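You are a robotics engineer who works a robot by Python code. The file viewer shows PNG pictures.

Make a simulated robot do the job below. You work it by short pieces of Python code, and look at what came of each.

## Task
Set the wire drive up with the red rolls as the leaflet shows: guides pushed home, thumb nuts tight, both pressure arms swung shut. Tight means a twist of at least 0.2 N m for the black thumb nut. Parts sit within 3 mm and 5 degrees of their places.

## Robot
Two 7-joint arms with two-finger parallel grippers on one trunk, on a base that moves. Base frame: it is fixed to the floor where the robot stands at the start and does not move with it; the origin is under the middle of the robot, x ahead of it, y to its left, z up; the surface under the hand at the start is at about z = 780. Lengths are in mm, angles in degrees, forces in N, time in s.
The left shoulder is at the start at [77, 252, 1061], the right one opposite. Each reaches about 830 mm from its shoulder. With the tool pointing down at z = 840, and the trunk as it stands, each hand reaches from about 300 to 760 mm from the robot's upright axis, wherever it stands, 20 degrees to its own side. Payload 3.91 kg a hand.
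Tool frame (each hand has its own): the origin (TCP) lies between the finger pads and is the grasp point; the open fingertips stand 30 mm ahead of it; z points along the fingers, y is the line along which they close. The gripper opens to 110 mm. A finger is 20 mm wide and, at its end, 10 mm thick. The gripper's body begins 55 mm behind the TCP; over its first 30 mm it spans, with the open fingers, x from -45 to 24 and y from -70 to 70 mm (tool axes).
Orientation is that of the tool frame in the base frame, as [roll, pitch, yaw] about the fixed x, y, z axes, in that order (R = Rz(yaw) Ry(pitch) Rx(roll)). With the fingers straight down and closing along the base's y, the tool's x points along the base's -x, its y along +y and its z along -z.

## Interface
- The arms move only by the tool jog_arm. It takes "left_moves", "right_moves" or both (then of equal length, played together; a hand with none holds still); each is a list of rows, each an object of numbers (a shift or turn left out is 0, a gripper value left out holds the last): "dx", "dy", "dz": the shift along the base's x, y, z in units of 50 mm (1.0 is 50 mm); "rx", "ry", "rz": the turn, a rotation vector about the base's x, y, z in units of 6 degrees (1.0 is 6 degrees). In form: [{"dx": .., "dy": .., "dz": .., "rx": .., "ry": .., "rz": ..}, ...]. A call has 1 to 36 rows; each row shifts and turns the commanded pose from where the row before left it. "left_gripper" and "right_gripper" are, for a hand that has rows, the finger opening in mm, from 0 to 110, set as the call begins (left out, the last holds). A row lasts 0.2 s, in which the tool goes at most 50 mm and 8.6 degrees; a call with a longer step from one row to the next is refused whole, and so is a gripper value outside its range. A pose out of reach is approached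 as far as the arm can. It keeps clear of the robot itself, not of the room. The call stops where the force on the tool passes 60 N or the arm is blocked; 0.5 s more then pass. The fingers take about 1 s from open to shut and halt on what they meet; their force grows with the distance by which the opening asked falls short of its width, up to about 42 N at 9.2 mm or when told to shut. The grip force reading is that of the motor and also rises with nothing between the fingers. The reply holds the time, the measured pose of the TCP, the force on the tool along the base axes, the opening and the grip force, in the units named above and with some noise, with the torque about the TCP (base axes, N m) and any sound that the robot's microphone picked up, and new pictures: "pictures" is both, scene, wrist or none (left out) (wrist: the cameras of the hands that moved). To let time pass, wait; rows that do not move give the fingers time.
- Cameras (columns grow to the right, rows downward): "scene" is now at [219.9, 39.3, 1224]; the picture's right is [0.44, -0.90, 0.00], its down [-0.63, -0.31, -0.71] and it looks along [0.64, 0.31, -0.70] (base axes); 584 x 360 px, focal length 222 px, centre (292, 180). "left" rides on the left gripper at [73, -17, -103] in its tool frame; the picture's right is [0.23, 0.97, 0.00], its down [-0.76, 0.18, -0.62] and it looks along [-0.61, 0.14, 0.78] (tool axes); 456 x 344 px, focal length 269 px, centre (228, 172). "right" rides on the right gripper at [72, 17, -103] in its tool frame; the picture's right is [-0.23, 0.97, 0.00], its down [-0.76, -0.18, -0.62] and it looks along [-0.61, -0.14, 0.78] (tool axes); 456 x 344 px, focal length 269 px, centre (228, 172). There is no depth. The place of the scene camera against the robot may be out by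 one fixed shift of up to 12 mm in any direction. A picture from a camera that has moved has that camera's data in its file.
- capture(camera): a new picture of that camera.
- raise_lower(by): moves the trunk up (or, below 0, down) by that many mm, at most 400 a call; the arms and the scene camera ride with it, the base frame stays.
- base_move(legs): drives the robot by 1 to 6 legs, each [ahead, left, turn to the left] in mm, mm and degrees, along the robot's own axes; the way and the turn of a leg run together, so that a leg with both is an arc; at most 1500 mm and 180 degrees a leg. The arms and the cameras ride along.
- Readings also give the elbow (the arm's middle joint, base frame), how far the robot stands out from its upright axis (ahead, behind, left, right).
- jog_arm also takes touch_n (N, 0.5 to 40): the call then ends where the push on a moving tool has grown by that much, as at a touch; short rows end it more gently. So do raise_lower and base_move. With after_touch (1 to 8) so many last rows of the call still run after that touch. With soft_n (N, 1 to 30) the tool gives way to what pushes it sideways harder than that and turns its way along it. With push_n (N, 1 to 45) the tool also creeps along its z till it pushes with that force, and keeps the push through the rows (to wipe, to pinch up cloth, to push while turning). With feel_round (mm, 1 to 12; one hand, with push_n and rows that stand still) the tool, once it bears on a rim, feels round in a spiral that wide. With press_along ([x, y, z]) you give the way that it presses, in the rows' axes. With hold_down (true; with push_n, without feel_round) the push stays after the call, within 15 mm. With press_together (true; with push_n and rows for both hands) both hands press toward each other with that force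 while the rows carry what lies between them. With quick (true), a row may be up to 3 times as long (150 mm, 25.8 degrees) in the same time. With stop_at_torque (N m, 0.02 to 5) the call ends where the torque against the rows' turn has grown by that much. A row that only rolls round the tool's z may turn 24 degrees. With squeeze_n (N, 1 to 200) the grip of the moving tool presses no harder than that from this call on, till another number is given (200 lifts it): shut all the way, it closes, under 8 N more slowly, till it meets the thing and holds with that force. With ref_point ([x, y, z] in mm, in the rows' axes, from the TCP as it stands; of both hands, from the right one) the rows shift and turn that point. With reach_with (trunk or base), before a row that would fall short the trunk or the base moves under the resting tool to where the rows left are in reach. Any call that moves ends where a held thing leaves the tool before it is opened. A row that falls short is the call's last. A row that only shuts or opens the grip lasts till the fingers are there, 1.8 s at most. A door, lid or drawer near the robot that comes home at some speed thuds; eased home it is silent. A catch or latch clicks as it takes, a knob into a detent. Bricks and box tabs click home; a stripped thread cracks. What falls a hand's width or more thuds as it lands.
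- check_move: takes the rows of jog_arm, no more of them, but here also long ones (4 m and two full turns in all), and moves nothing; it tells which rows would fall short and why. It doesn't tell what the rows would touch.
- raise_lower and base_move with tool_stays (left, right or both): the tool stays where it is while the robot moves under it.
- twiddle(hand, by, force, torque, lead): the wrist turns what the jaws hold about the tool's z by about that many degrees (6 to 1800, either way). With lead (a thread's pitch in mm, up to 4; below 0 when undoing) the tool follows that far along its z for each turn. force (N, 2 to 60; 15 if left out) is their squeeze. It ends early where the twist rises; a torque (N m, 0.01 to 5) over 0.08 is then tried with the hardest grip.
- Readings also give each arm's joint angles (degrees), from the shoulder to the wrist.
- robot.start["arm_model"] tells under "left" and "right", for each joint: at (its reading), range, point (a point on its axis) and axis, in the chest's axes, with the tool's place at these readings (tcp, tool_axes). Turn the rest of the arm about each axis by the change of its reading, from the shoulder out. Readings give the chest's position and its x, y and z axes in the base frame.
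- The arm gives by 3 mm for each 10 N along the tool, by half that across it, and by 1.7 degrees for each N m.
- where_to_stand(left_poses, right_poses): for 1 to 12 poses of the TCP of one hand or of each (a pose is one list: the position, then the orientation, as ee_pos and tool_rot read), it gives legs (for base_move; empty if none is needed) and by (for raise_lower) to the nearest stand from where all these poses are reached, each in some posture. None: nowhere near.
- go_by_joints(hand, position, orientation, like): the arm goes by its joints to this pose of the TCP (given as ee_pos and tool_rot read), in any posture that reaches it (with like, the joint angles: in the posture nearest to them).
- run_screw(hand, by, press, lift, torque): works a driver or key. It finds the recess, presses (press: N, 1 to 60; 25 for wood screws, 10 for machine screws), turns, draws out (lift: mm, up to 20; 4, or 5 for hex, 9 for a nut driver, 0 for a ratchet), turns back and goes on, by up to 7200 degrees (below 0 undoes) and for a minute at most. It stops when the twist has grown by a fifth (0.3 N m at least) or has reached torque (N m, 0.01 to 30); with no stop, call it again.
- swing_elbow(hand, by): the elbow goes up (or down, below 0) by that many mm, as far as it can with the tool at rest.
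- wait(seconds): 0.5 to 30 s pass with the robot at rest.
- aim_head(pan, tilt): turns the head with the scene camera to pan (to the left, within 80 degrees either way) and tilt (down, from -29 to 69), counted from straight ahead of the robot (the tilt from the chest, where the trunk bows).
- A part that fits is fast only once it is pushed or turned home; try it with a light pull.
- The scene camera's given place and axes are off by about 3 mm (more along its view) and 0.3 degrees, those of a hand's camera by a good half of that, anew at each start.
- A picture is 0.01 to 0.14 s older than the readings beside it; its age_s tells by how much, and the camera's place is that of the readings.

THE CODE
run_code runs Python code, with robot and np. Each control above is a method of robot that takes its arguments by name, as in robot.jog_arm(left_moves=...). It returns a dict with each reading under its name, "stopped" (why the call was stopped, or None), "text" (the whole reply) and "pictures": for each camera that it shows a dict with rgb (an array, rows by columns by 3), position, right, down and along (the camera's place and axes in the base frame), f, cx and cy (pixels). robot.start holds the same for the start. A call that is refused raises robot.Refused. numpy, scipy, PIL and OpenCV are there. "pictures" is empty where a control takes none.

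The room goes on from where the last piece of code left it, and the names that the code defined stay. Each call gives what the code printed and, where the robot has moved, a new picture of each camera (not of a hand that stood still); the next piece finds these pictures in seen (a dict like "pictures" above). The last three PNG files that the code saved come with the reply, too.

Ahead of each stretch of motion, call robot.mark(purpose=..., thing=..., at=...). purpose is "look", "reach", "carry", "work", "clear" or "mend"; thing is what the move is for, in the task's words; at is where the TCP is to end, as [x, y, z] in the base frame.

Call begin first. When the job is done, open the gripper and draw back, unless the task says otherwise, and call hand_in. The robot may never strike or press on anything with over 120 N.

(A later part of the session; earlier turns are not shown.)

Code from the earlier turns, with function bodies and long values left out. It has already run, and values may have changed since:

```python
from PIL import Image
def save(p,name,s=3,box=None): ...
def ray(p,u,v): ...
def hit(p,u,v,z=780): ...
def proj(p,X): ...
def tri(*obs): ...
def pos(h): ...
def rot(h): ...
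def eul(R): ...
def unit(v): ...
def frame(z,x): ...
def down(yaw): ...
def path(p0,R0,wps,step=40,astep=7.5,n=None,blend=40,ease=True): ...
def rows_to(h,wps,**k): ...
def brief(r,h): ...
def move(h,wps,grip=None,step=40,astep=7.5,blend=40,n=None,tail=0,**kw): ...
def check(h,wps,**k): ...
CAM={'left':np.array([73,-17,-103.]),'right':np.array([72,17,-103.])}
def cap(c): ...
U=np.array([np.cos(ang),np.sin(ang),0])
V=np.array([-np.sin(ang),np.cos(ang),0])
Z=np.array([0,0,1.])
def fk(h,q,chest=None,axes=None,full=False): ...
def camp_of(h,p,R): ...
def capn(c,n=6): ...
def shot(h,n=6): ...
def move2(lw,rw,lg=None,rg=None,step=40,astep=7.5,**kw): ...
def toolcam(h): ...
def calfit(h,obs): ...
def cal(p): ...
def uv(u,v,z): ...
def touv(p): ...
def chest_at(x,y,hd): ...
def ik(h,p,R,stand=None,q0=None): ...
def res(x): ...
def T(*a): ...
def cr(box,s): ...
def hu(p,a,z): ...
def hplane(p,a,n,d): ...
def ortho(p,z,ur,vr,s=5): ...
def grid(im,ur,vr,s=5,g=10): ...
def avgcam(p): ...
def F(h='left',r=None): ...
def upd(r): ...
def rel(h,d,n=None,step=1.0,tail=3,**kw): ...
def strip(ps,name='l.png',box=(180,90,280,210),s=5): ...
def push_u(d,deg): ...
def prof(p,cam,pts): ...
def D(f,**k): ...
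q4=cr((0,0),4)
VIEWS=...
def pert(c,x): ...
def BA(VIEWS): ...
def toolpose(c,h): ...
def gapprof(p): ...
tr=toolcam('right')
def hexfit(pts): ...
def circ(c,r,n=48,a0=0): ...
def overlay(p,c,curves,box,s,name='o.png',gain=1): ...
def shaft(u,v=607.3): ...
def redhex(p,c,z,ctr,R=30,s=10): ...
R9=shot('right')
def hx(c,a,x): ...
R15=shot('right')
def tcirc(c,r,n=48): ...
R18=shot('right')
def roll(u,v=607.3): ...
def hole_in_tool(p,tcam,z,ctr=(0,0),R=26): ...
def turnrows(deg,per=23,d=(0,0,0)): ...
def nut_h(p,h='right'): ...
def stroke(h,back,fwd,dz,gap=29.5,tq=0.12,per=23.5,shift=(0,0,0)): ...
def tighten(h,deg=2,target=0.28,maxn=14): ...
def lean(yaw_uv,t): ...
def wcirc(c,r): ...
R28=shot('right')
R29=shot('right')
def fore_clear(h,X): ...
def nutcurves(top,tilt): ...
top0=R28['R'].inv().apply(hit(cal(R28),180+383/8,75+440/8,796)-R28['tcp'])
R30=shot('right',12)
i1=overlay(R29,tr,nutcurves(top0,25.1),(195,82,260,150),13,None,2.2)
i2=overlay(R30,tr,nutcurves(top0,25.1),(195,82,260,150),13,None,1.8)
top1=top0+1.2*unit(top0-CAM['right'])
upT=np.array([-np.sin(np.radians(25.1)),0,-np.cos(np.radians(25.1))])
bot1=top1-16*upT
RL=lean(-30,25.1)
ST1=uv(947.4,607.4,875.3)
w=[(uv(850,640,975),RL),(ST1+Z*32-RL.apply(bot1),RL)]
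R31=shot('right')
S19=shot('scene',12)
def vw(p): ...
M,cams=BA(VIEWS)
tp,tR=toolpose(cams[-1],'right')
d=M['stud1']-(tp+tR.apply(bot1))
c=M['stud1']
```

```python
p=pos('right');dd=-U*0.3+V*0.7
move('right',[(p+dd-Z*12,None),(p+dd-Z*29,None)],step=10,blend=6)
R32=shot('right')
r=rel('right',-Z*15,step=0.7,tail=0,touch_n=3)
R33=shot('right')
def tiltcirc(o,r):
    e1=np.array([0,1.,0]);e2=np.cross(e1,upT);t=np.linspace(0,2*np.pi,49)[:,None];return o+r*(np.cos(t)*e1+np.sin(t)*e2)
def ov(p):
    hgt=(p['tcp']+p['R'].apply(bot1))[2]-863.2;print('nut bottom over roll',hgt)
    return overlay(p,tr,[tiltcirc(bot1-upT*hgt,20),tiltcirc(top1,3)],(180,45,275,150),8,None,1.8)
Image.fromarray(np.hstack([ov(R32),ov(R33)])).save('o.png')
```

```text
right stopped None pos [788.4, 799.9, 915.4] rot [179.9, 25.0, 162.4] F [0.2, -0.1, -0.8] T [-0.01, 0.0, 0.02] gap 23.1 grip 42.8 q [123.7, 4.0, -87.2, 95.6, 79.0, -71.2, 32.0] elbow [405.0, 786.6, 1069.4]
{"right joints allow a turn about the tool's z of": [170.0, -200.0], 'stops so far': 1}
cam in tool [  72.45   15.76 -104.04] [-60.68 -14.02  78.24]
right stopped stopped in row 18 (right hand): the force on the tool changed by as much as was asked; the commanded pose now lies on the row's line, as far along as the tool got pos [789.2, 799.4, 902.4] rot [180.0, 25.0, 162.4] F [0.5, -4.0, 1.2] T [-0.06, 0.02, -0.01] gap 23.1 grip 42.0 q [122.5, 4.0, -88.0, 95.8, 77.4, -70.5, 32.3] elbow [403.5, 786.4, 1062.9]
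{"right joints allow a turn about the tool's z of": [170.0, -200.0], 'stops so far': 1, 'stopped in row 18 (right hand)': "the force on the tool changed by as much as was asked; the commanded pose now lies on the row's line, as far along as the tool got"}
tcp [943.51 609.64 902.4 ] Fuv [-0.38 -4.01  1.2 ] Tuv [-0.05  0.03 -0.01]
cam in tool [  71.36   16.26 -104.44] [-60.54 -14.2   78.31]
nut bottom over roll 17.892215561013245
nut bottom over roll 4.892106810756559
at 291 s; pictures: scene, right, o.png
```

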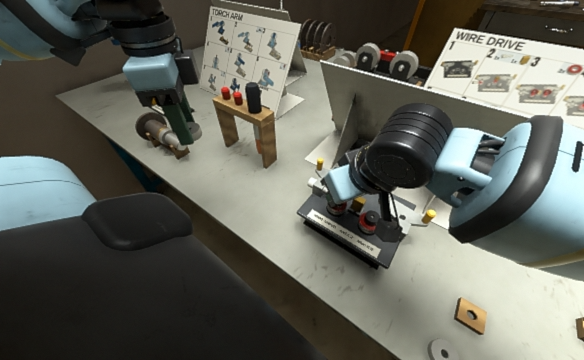

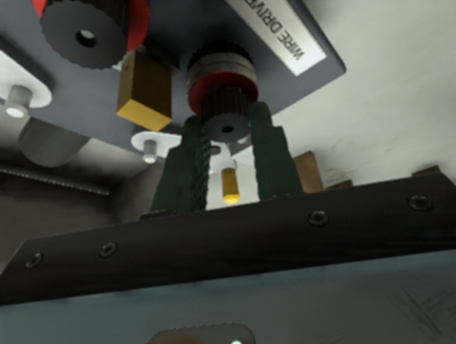

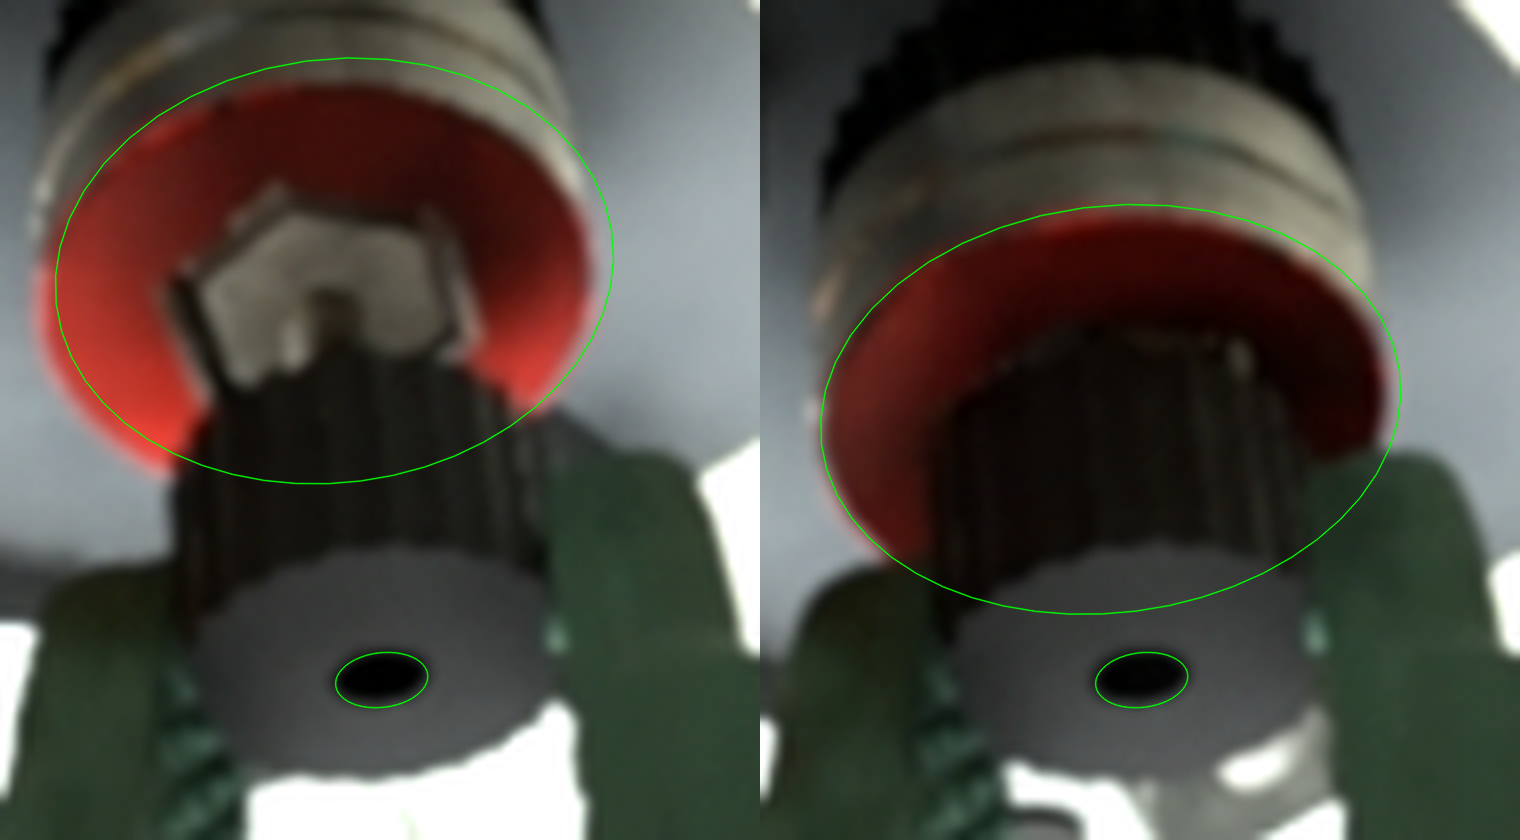

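```python
rel('right',-V*1.5-Z*0.3,step=1,tail=2)
robot.mark(purpose="reach",thing="black thumb nut",at=uv(947.3,607.4,902).tolist())
p=pos('right');RV=down(12.5+120)
w=[(p+Z*18,lean(-20,15)),(uv(947.3,607.4,922),lean(0,0))]
rows=[{'dx':0}]*2+rows_to('right',w,step=12,blend=5)+turnrows(-120)
print(robot.check_move(right_moves=rows)['text'])
r=upd(robot.jog_arm(right_moves=rows,right_gripper=33));brief(r,'right');F('right')
R34=shot('right');save(R34,'r.png',4,(0,0,456,240))
zz=pos('right')[2]
overlay(R34,tr,[tcirc([0,-.1,zz-863],20),tcirc([0,-.1,zz-883.5],3),tcirc([0,-.1,zz-883.5],12.8)],(180,50,280,150),10,'o.png',1.6);
```

```text
right stopped None pos [789.2, 799.3, 902.4] rot [179.9, 25.0, 162.4] F [-0.4, -0.2, -0.7] T [-0.04, 0.02, -0.01] gap 23.1 grip 42.5 q [122.5, 4.0, -87.9, 95.6, 77.6, -70.5, 32.0] elbow [406.4, 787.0, 1061.5]
{'left_mean force': [-0.38, 0.05, -1.27], 'right_mean force': [-0.78, -0.79, -0.17], "right joints allow a turn about the tool's z of": [170.0, -200.0], 'stops so far': 1}
tcp [943.49 609.54 902.4 ] Fuv [-0.93 -0.6  -0.17] Tuv [-0.03  0.03 -0.01]
every row is in reach
right stopped None pos [792.4, 797.2, 921.9] rot [179.8, 0.1, -47.3] F [-0.5, -0.4, -0.1] T [-0.01, 0.03, 0.01] gap 33.2 grip 0.1 q [126.5, -10.8, -85.9, 70.2, 92.7, -94.7, -130.5] elbow [487.8, 813.2, 1087.5]
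{"right joints allow a turn about the tool's z of": [300.0, -40.0], 'stops so far': 1}
tcp [946.16 606.8  921.9 ] Fuv [-0.57 -0.28 -0.1 ] Tuv [-0.    0.03  0.01]
cam in tool [  73.13   16.17 -104.27] [-60.67 -14.16  78.22]
at 296 s; pictures: scene, right, r.png, o.png
```

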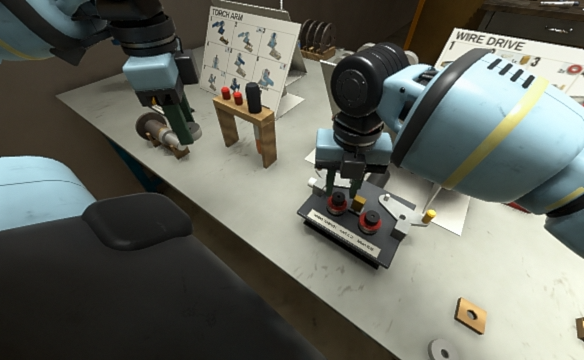

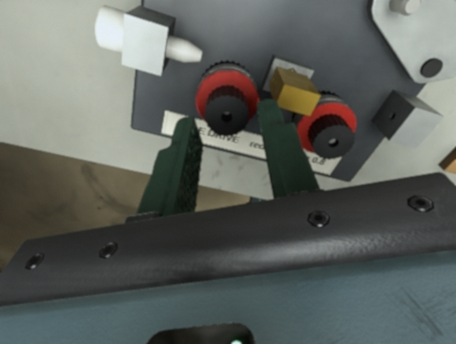

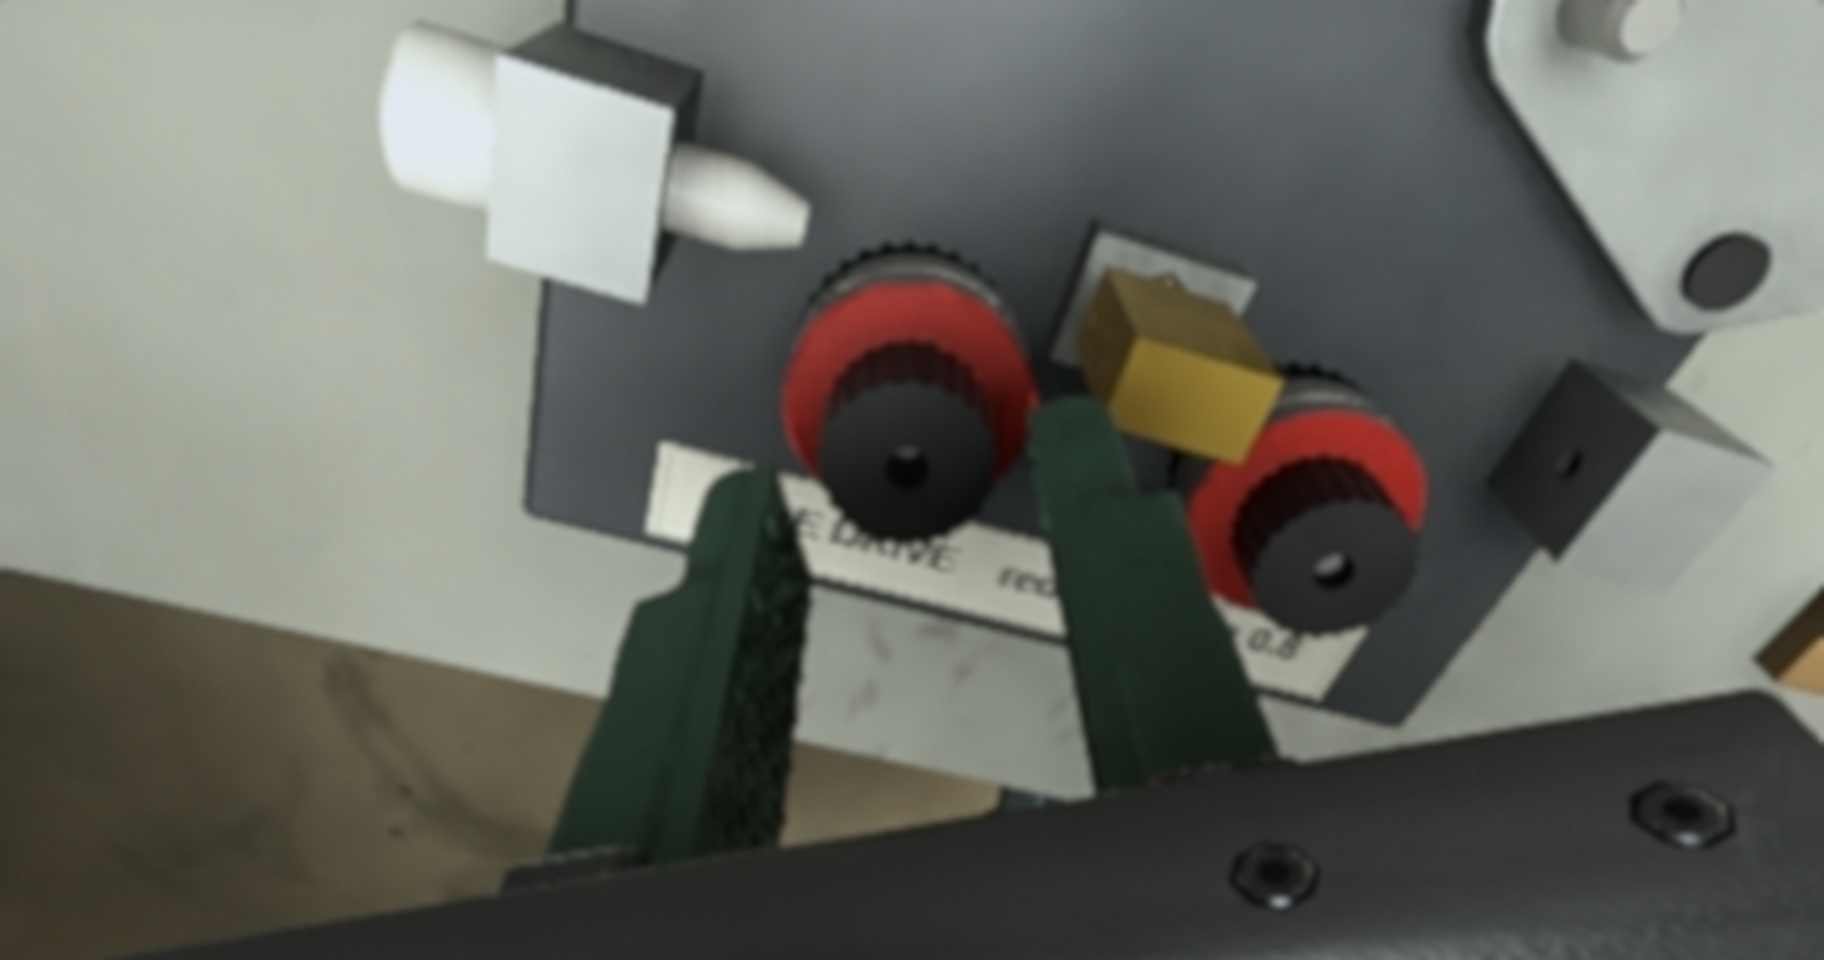

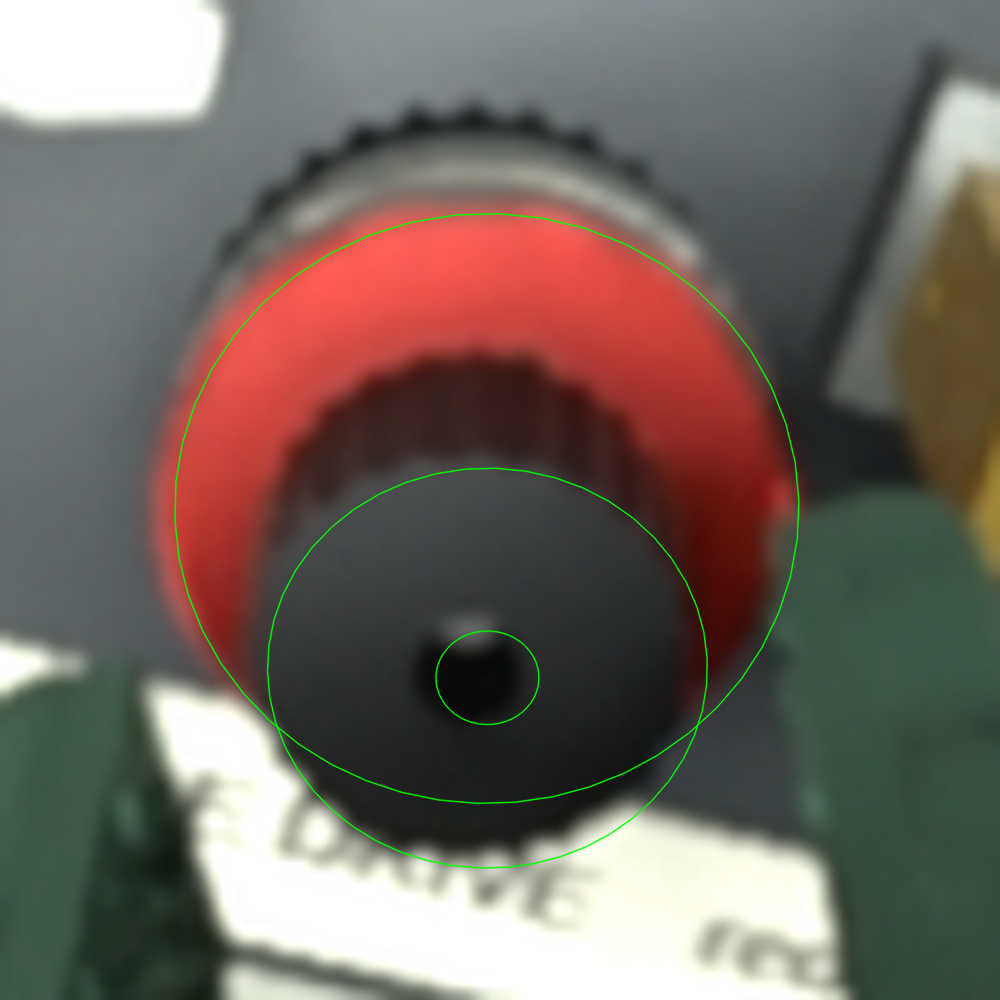

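```python
import inspect
print(touv(pos('right')), touv(pos('left')))
print(rot('right'))
p=shot('right'); save(p,'a.png',2)
```

```text
[946.16 606.8  921.9 ] [1189.94  732.   1030.6 ]
Rotation.from_matrix(array([[ 0.68, -0.73, -0.  ],
                            [-0.73, -0.68, -0.  ],
                            [-0.  ,  0.  , -1.  ]]))
cam in tool [  73.13   16.17 -104.27] [-60.67 -14.16  78.22]
at 296 s; pictures: a.png
```

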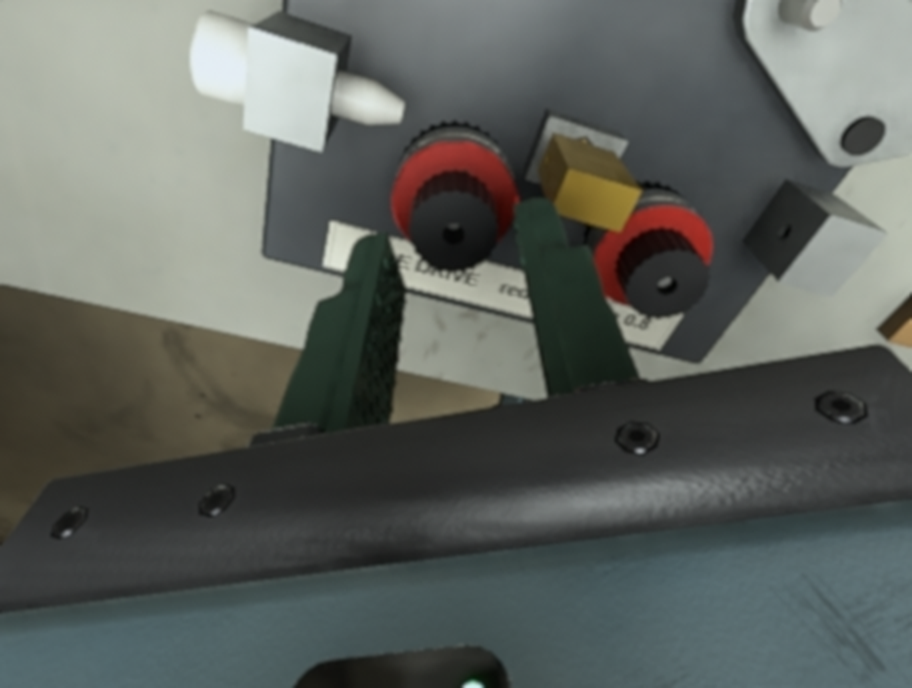

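```python
tgt=uv(947.4,606.7,902)
robot.mark(purpose='reach',thing='black thumb nut',at=[float(x) for x in tgt])
r=move('right',[(tgt,None)],grip=29.5,step=6,tail=1)
F('right')
robot.mark(purpose='work',thing='black thumb nut',at=[float(x) for x in uv(947.4,606.7,897)])
r=upd(robot.jog_arm(right_moves=[{'dx':0}]*4,right_gripper=0))
brief(r,'right');F('right')
```

```text
right stopped None pos [794.4, 798.7, 901.8] rot [179.8, 0.1, -47.3] F [-0.5, -0.2, 0.5] T [-0.04, 0.01, -0.02] gap 29.3 grip 0.0 q [124.5, -10.9, -87.1, 70.6, 91.2, -93.3, -130.3] elbow [484.7, 815.5, 1074.6]
{"right joints allow a turn about the tool's z of": [300.0, -40.0], 'stops so far': 1}
tcp [948.44 607.83 901.8 ] Fuv [-0.53 -0.09  0.5 ] Tuv [-0.04  0.02 -0.02]
right stopped None pos [794.2, 798.6, 901.8] rot [179.7, 0.2, -47.3] F [-0.5, 0.3, 0.6] T [-0.02, 0.0, 0.02] gap 24.5 grip 41.7 q [124.5, -10.9, -87.1, 70.6, 91.2, -93.3, -130.3] elbow [484.7, 815.5, 1074.6]
{'left_mean force': [-0.16, -0.12, -1.43], 'right_mean force': [-0.48, -0.31, 0.2], "right joints allow a turn about the tool's z of": [300.0, -40.0], 'stops so far': 1}
tcp [948.22 607.77 901.8 ] Fuv [-0.54 -0.2   0.2 ] Tuv [-0.02  0.    0.02]
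at 298 s; pictures: scene, right
```

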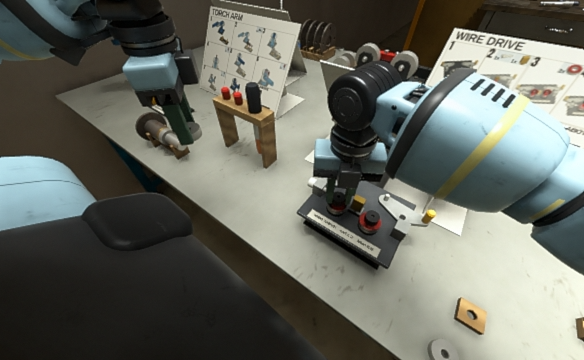

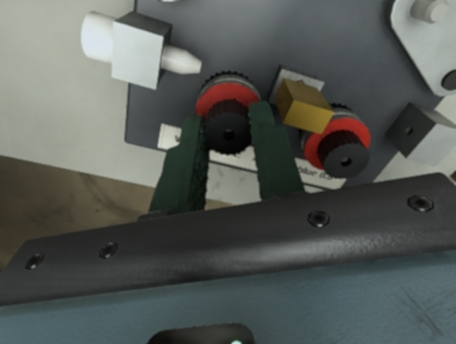

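```python
r=upd(robot.jog_arm(right_moves=turnrows(290,23.5,(0,0,-1.8))+[{'dx':0}]*2,stop_at_torque=0.12))
brief(r,'right');F('right')
```

```text
right stopped None pos [794.9, 797.7, 901.3] rot [179.9, 0.0, 22.1] F [-3.8, 1.4, 2.8] T [-0.03, 0.01, 0.0] gap 24.5 grip 42.0 q [127.8, -10.6, -92.1, 71.0, 96.1, -88.7, 160.1] elbow [485.5, 816.3, 1091.5]
{'left_mean force': [0.14, 0.11, -0.9], 'right_mean force': [-3.05, 1.85, 2.49], "right joints allow a turn about the tool's z of": [10.0, -330.0], 'stops so far': 1}
tcp [948.71 606.74 901.3 ] Fuv [-2.58  2.47  2.49] Tuv [-0.03  0.02  0.  ]
at 302 s; pictures: scene, right
```

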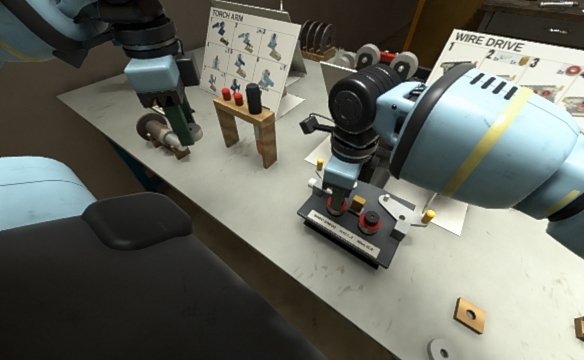

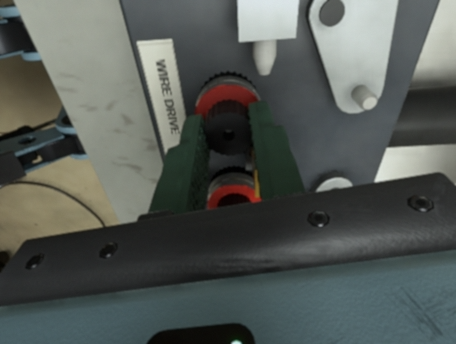

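```python
r=stroke('right',290,290,0.8,shift=tuple(-0.7*U+0.5*V+0.4*Z))
for i in range(2):
    if r['stopped']: break
    r=stroke('right',290,290,0.8)
```

```text
back None [946.49 609.18 900.2 ] [-0.3, 0.4, 0.3] 29.3 None
fwd None 24.1 [127.3, -10.4, -91.4, 71.1, 95.4, -89.5, 160.0] None
tcp [945.52 608.07 899.7 ] Fuv [ 1.8  -1.31  0.39] Tuv [-0.01 -0.02  0.01]
back None [945.29 608.42 899.7 ] [0.3, -0.3, -0.5] 29.3 None
fwd None 23.1 [127.3, -10.6, -91.5, 70.9, 95.5, -89.3, 159.6] None
tcp [947.76 606.14 899.1 ] Fuv [0.71 1.2  0.4 ] Tuv [ 0.   -0.08 -0.01]
back None [947.57 605.77 898.9 ] [-0.7, 0.1, 0.5] 29.2 None
fwd None 24.7 [127.2, -10.7, -91.6, 70.8, 95.5, -89.3, 159.7] None
tcp [948.54 606.88 897.8 ] Fuv [2.34 1.08 2.84] Tuv [-0.01  0.05  0.02]
at 325 s; pictures: scene, right
```

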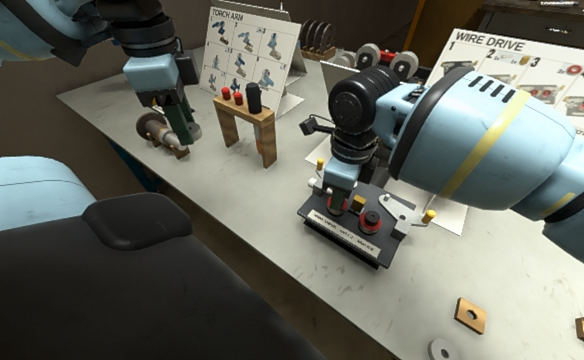

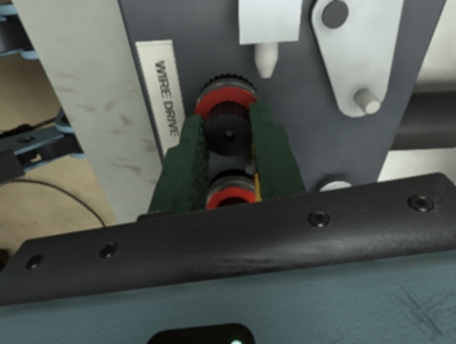

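```python
for i in range(3):
    r=stroke('right',290,290,0.8,shift=tuple(0.3*Z))
    if r['stopped']: break
```

```text
back None [946.44 608.07 895.3 ] [0.0, 0.1, 0.6] 29.4 None
fwd stopped in row 17 (right hand): the torque grew by the amount asked; the commanded pose is now the measured one 23.0 [125.6, -10.6, -90.4, 70.7, 93.6, -90.4, 149.6] None
tcp [946.9  607.35 896.  ] Fuv [-0.05  1.14  0.8 ] Tuv [-0.16 -0.01 -0.1 ]
at 333 s; pictures: scene, right
```

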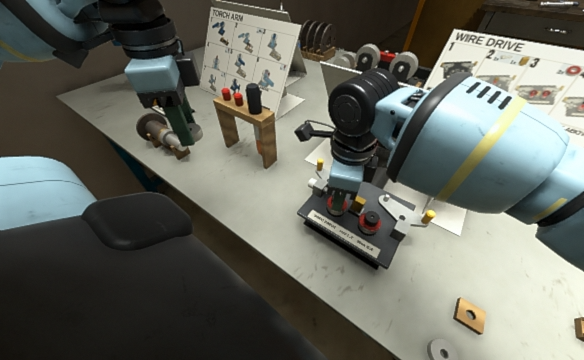

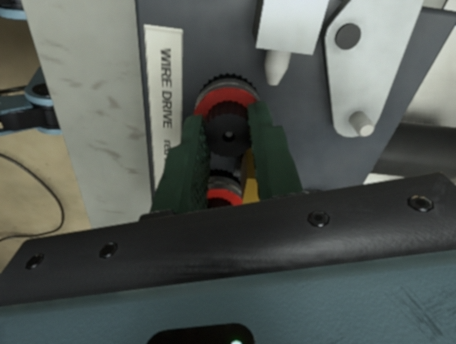

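```python
r=upd(robot.jog_arm(right_moves=[{'rz':-2/6}]*8+[{'dx':0}]*2,stop_at_torque=0.36))
brief(r,'right');F('right')
```

```text
right stopped None pos [792.9, 798.1, 896.0] rot [179.9, 0.0, 17.4] F [0.5, 1.7, -0.1] T [0.18, -0.02, 0.19] gap 23.0 grip 42.0 q [126.5, -10.5, -91.0, 71.0, 94.5, -89.7, 165.0] elbow [486.9, 812.4, 1083.8]
{'left_mean force': [0.3, 0.06, -1.5], 'right_mean force': [1.38, 1.62, 0.48], "right joints allow a turn about the tool's z of": [0.0, -330.0], 'stops so far': 1}
tcp [946.85 607.57 896.  ] Fuv [1.7  1.28 0.48] Tuv [ 0.17 -0.06  0.19]
at 337 s; pictures: scene, right
```

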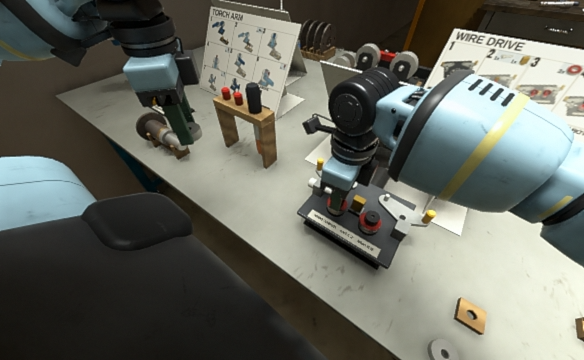

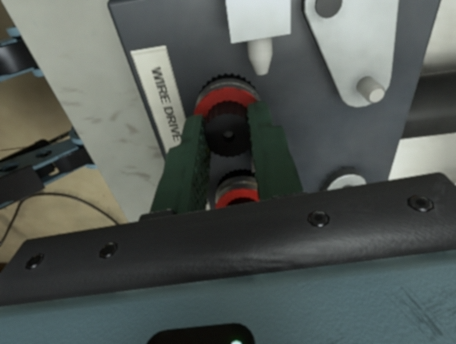

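```python
r=upd(robot.jog_arm(right_moves=[{'dx':0}]*2+turnrows(-150,23.5),right_gripper=29.5))
brief(r,'right');F('right')
r=upd(robot.jog_arm(right_moves=[{'dx':0}]*3+[{'rz':-2/6}]*25,right_gripper=0,stop_at_torque=0.24))
brief(r,'right');F('right')
```

```text
right stopped None pos [792.6, 797.3, 894.4] rot [-179.8, 0.1, 167.0] F [0.4, 0.8, -0.2] T [0.01, 0.0, 0.0] gap 29.3 grip 0.0 q [124.3, -10.6, -89.1, 70.9, 91.7, -91.2, 15.3] elbow [488.1, 814.5, 1080.8]
{"right joints allow a turn about the tool's z of": [150.0, -180.0], 'stops so far': 1}
tcp [946.38 606.85 894.4 ] Fuv [ 0.56  0.69 -0.2 ] Tuv [ 0.01 -0.    0.  ]
right stopped stopped in row 11 (right hand): the torque grew by the amount asked; the commanded pose is now the measured one pos [792.9, 798.9, 896.2] rot [-180.0, 0.3, 154.9] F [0.1, 1.1, -0.6] T [-0.07, 0.0, -0.25] gap 23.2 grip 42.3 q [123.9, -10.4, -88.5, 71.3, 91.3, -91.5, 27.7] elbow [480.5, 814.8, 1076.4]
{"right joints allow a turn about the tool's z of": [140.0, -200.0], 'stops so far': 1, 'stopped in row 11 (right hand)': 'the torque grew by the amount asked; the commanded pose is now the measured one'}
tcp [947.02 608.35 896.2 ] Fuv [ 0.34  1.05 -0.6 ] Tuv [-0.07  0.02 -0.25]
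at 343 s; pictures: scene, right
```

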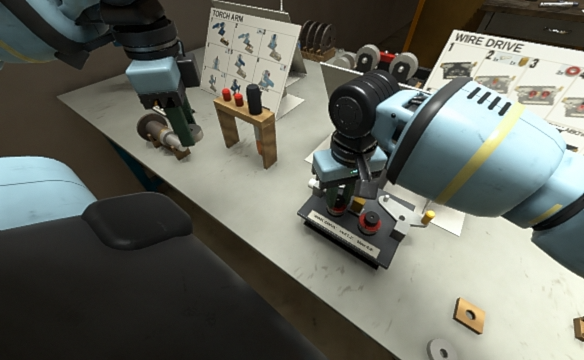

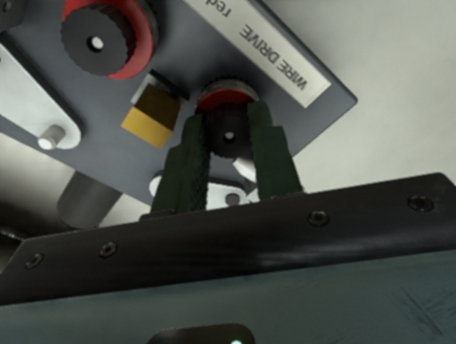

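```python
r=tighten('right',2,0.28,7)
```

```text
0 Tz 0.3 q7 28.6 23.2 [-0.3, 0.5, -0.3] None None
at 344 s; pictures: scene
```

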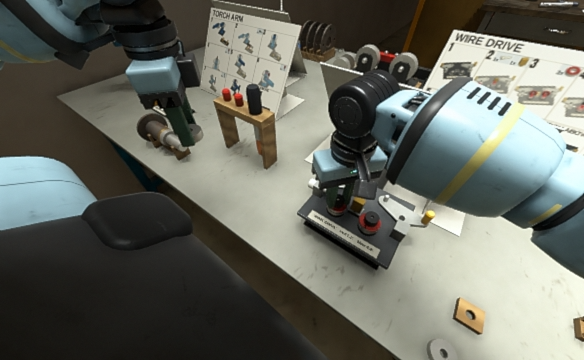

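```python
print({k:np.round(touv(v),1) for k,v in M.items()} if isinstance(M,dict) else type(M))
p=shot('right'); save(p,'a.png',2)
p0=pos('right')
for yaw,t in ((-45,0),(-45,15),(-45,25),(-45,35)):
    R=lean(yaw,t); z=R.apply([0,0,1])
    k0=uv(1035,534.5,872)-z*20; k1=uv(1011.5,513.4,872)-z*20
    print(yaw,t); check('right',[(p0+Z*50,None),(k0-z*45,R),(k0,R),(k1,R)])
```

```text
{'brA': array([900.5, 593.6, 881.6]), 'brB': array([901. , 580. , 881.2]), 'brC': array([923.2, 579.9, 881.3]), 'brD': array([922.8, 593.9, 881.7]), 'foot1': array([1038.3,  454. ,  782.8]), 'foot2': array([787. , 453.5, 782.8]), 'inletC': array([1011.6,  574.2,  868.5]), 'knob1': array([1034.7,  533.9,  878.8]), 'knob2': array([789.1, 533.8, 881. ]), 'labI_hi': array([987.2, 636.7, 839.6]), 'labI_low': array([836.3, 636. , 839.6]), 'labO_hi': array([987. , 657.2, 839.6]), 'labO_low': array([835.9, 656.6, 839.6]), 'lab_r': array([915.2, 646.2, 839.6]), 'outA': array([834. , 599.7, 868.8]), 'outB': array([811.9, 599.1, 868.6]), 'outC': array([811.8, 573.1, 868.7]), 'outD': array([834.3, 573. , 868.9]), 'pin1': array([952.3, 528.5, 863.9]), 'pin2': array([871.7, 527.7, 863.2]), 'piv1': array([996.6, 553.7, 851.8]), 'piv2': array([827.9, 552.1, 850.4]), 'plateLow': array([813.2, 660.1, 838.2]), 'sockC': array([898. , 575.8, 848.4]), 'sockD': array([898.2, 597.3, 847.9]), 'stud1': array([947.2, 607.4, 874.9]), 'stud2': array([875.7, 607.2, 875.3])}
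cam in tool [  72.28   16.02 -102.7 ] [-60.73 -14.25  78.16]
-45 0
right hand would fall short: row 3, 4, 5, 6 (row 3: the arm would meet the robot's body; short by 24.0 mm and 2.0 degrees; no clear posture reaches the last pose from here; it does with the base 71.0 mm ahead and 71.0 to the left; it does with the tool turned by [-16.0, -25.0, 0.0] degrees about the base axes; with reach_with the robot looks for a place from which the rows are in reach)
-45 15
right hand would fall short: row 3, 4, 5 (row 3: the arm would meet the robot's body; short by 24.0 mm and 5.0 degrees; no clear posture reaches the last pose from here; it does with the base 100.0 mm ahead and 0.0 to the left; it does with the tool turned by [3.0, -14.0, 3.0] degrees about the base axes; with reach_with the robot looks for a place from which the rows are in reach)
-45 25
every row is in reach
-45 35
every row is in reach
at 344 s; pictures: scene, a.png
```

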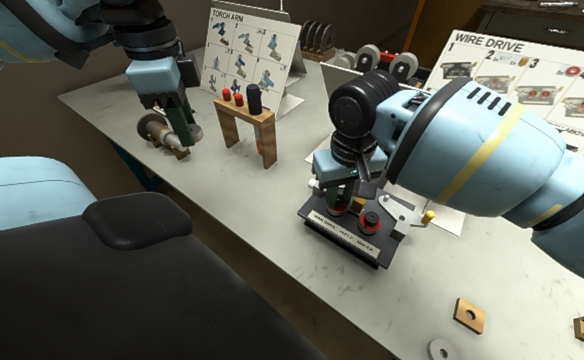

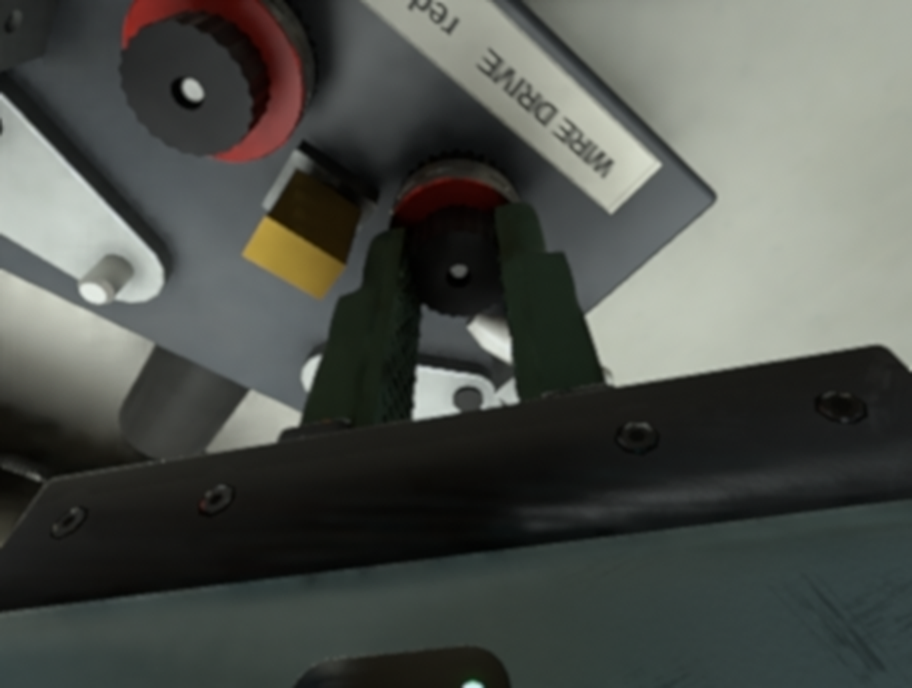

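```python
R1=lean(-47,28); z1=R1.apply([0,0,1])
k0=uv(1034.7,534,871)-z1*20
p0=pos('right')
robot.mark(purpose='clear',thing='black thumb nut',at=[float(x) for x in p0+Z*32])
r=upd(robot.jog_arm(right_moves=[{'dx':0}]*2+[{'dz':6/50},{'dz':12/50},{'dz':14/50}],right_gripper=30));brief(r,'right')
robot.mark(purpose='reach',thing='pressure arm',at=[float(x) for x in k0])
r=move('right',[(k0-z1*42,R1)],step=22,astep=6,tail=1)
pk=shot('right'); save(pk,'a.png',2)
```

```text
right stopped None pos [792.9, 797.9, 928.5] rot [179.9, 0.2, 153.3] F [0.2, -0.4, 0.1] T [0.01, -0.02, 0.0] gap 30.3 grip 0.0 q [126.4, -10.6, -85.7, 70.5, 92.9, -94.5, 29.0] elbow [485.1, 818.8, 1094.2]
{"right joints allow a turn about the tool's z of": [140.0, -200.0], 'stops so far': 1}
right stopped None pos [870.5, 760.2, 925.0] rot [-180.0, 27.9, 145.5] F [-0.4, 0.8, -0.3] T [0.03, -0.01, 0.03] gap 30.3 grip 0.0 q [124.3, -11.2, -88.0, 72.4, 73.5, -70.7, 41.9] elbow [488.4, 819.4, 1081.7]
{"right joints allow a turn about the tool's z of": [140.0, -210.0], 'stops so far': 1}
cam in tool [  71.05   17.82 -103.58] [-60.69 -14.24  78.19]
at 347 s; pictures: scene, right, a.png
```

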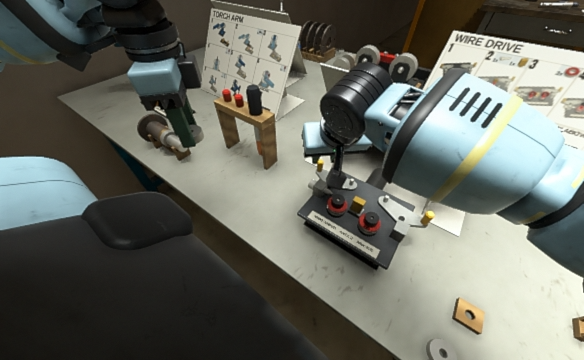

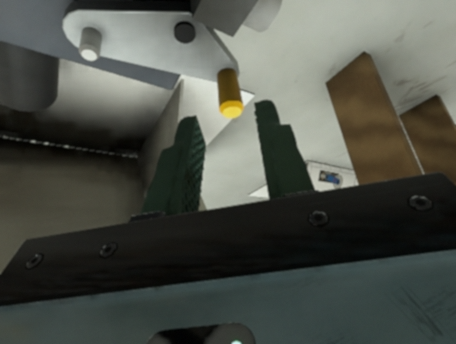

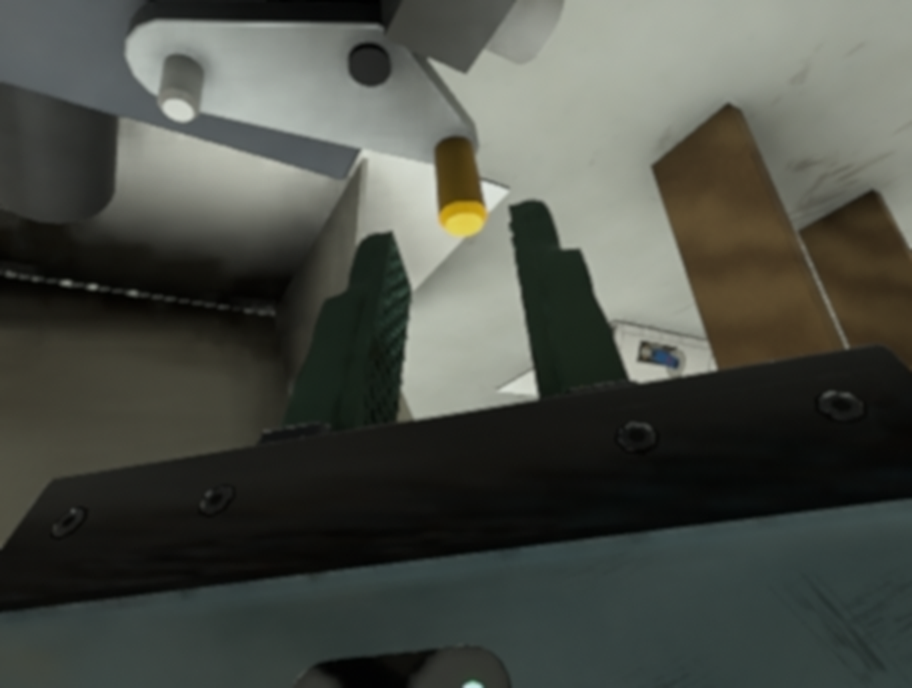

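```python
c=cal(pk)
print('knob top',hu(c,(463/2,221/2),880),'knob foot',hu(c,(455/2,150/2),851),'piv',hu(c,(369/2,66/2),851.8),'pin',hu(c,(179/2,108/2),863.7))
```

```text
knob top [1033.2  535.1  880. ] knob foot [1033.6  535.6  851. ] piv [995.3 552.8 851.8] pin [952.5 528.1 863.7]
at 347 s; pictures: none, as the robot has not moved
```

```python
def arcrows(piv,rad,angs):
    P=[uv(piv[0]+rad*np.cos(np.radians(a)),piv[1]+rad*np.sin(np.radians(a)),0) for a in angs]
    return [dict(dx=float((b-a)[0]/50),dy=float((b-a)[1]/50)) for a,b in zip(P[:-1],P[1:])]
k0=uv(1033.7,535.0,871)-z1*20
r=move('right',[(k0,R1)],grip=22,step=12,tail=0,touch_n=None) if False else move('right',[(k0,R1)],grip=22,step=12)
F('right')
piv=(995.8,553.1);a0=-25.5
angs=a0-np.concatenate([[0],np.cumsum([1.5,3,4,4,4,4,4,4,4,3,3,2,2,2,1.5,1.5,1.5,1.5,1.5])])
kend=uv(piv[0]+42*np.cos(np.radians(a0-46)),piv[1]+42*np.sin(np.radians(a0-46)),871)-z1*20
robot.mark(purpose='work',thing='pressure arm',at=[float(x) for x in kend])
if not r['stopped'] and np.linalg.norm(r['right_contact_force'])<3:
    r=upd(robot.jog_arm(right_moves=arcrows(piv,42,angs),right_gripper=16,touch_n=8));brief(r,'right');F('right')
    kk=touv(pos('right')+z1*20);print(kk,np.degrees(np.arctan2(kk[1]-piv[1],kk[0]-piv[0]))-a0)
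pk2=shot('right'); save(pk2,'a.png',2)
```

```text
right stopped None pos [886.6, 752.9, 889.8] rot [-180.0, 27.9, 145.5] F [-0.3, 0.8, 0.8] T [0.03, 0.01, -0.02] gap 22.3 grip 0.2 q [120.5, -14.3, -89.9, 66.3, 71.2, -67.6, 39.6] elbow [507.6, 827.8, 1057.5]
{"right joints allow a turn about the tool's z of": [140.0, -40.0], 'stops so far': 1}
tcp [1028.54  543.16  889.8 ] Fuv [-0.12  0.85  0.8 ] Tuv [ 0.03  0.   -0.02]
right stopped None pos [864.3, 727.4, 888.7] rot [179.8, 28.1, 145.5] F [3.2, 1.3, -0.3] T [0.02, -0.03, 0.07] gap 16.6 grip 1.0 q [119.8, -10.2, -89.0, 67.4, 71.6, -67.1, 36.0] elbow [484.9, 816.6, 1054.1]
{"right joints allow a turn about the tool's z of": [150.0, -210.0], 'stops so far': 1}
tcp [1001.25  523.09  888.7 ] Fuv [ 3.41  0.58 -0.3 ] Tuv [ 0.01 -0.03  0.07]
[1007.65  516.22  871.04] -46.68007501382543
cam in tool [  70.04   14.17 -102.76] [-60.6  -13.98  78.31]
at 353 s; pictures: scene, right, a.png
```

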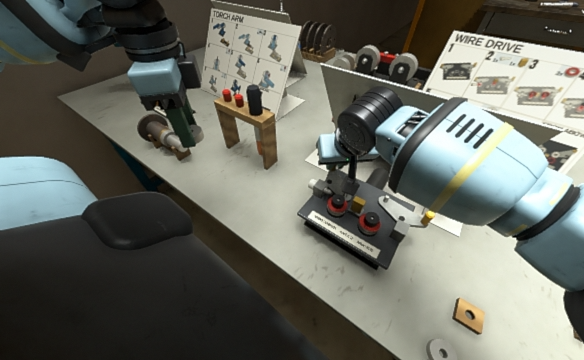

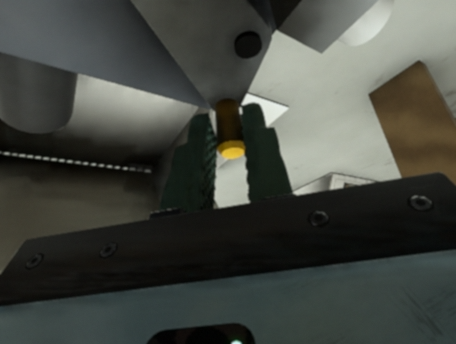

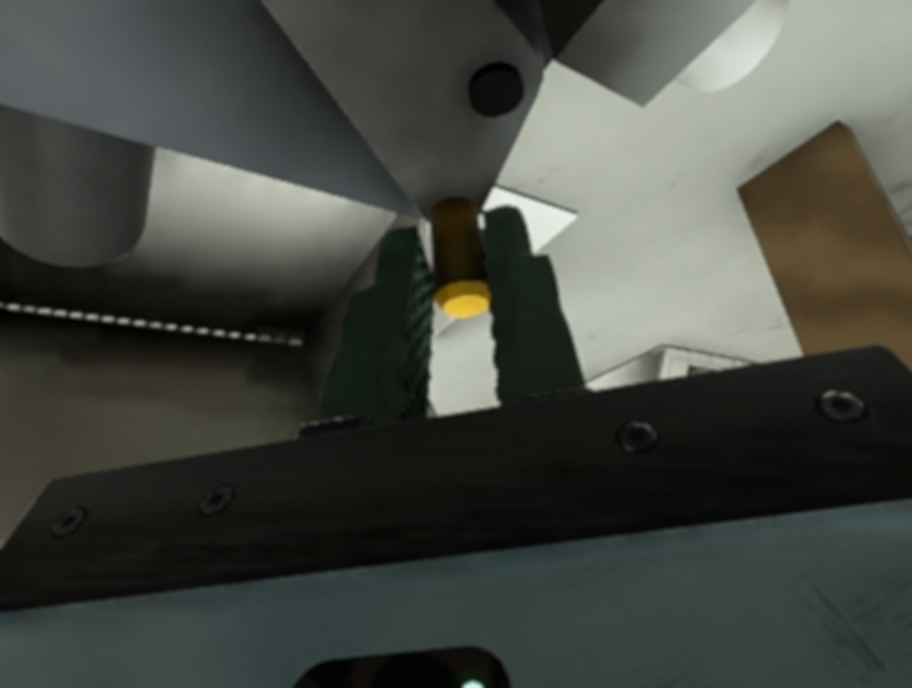

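```python
c=cal(pk2)
kt=hu(c,(463/2,303/2),880);kf=hu(c,(455/2,212/2),851);pv=hu(c,(496/2,92/2),851.8)
print(kt,kf,pv,np.degrees(np.arctan2(*(kf-pv)[[1,0]])),np.degrees(np.arctan2(535.6-552.8,1033.6-995.3)))
a1=angs[-1]
r=upd(robot.jog_arm(right_moves=arcrows(piv,42,a1-np.arange(0,9,1.0))+[{'dx':0}]*2,touch_n=4));brief(r,'right');F('right')
pk3=shot('right'); save(pk3,'a.png',2)
ps=shot('scene'); save(ps,'b.png',6,(290,150,450,280))
```

```text
[1009.6  513.7  880. ] [1010.1  514.8  851. ] [996.5 554.1 851.8] -70.91151549640017 -24.184188586923508
right stopped stopped in row 5 (right hand): the force on the tool changed by as much as was asked; the commanded pose now lies on the row's line, as far along as the tool got pos [863.6, 726.0, 889.2] rot [179.6, 28.0, 145.8] F [0.2, 2.8, 0.8] T [0.05, 0.03, 0.06] gap 16.6 grip 1.5 q [119.5, -9.9, -88.7, 67.7, 71.6, -67.1, 35.6] elbow [483.3, 816.3, 1051.8]
{"right joints allow a turn about the tool's z of": [150.0, -210.0], 'stops so far': 1, 'stopped in row 5 (right hand)': "the force on the tool changed by as much as was asked; the commanded pose now lies on the row's line, as far along as the tool got"}
tcp [1000.26  521.87  889.2 ] Fuv [0.8  2.69 0.8 ] Tuv [0.06 0.02 0.06]
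cam in tool [  71.52   17.81 -103.6 ] [-60.75 -14.14  78.16]
at 354 s; pictures: scene, a.png, b.png
```

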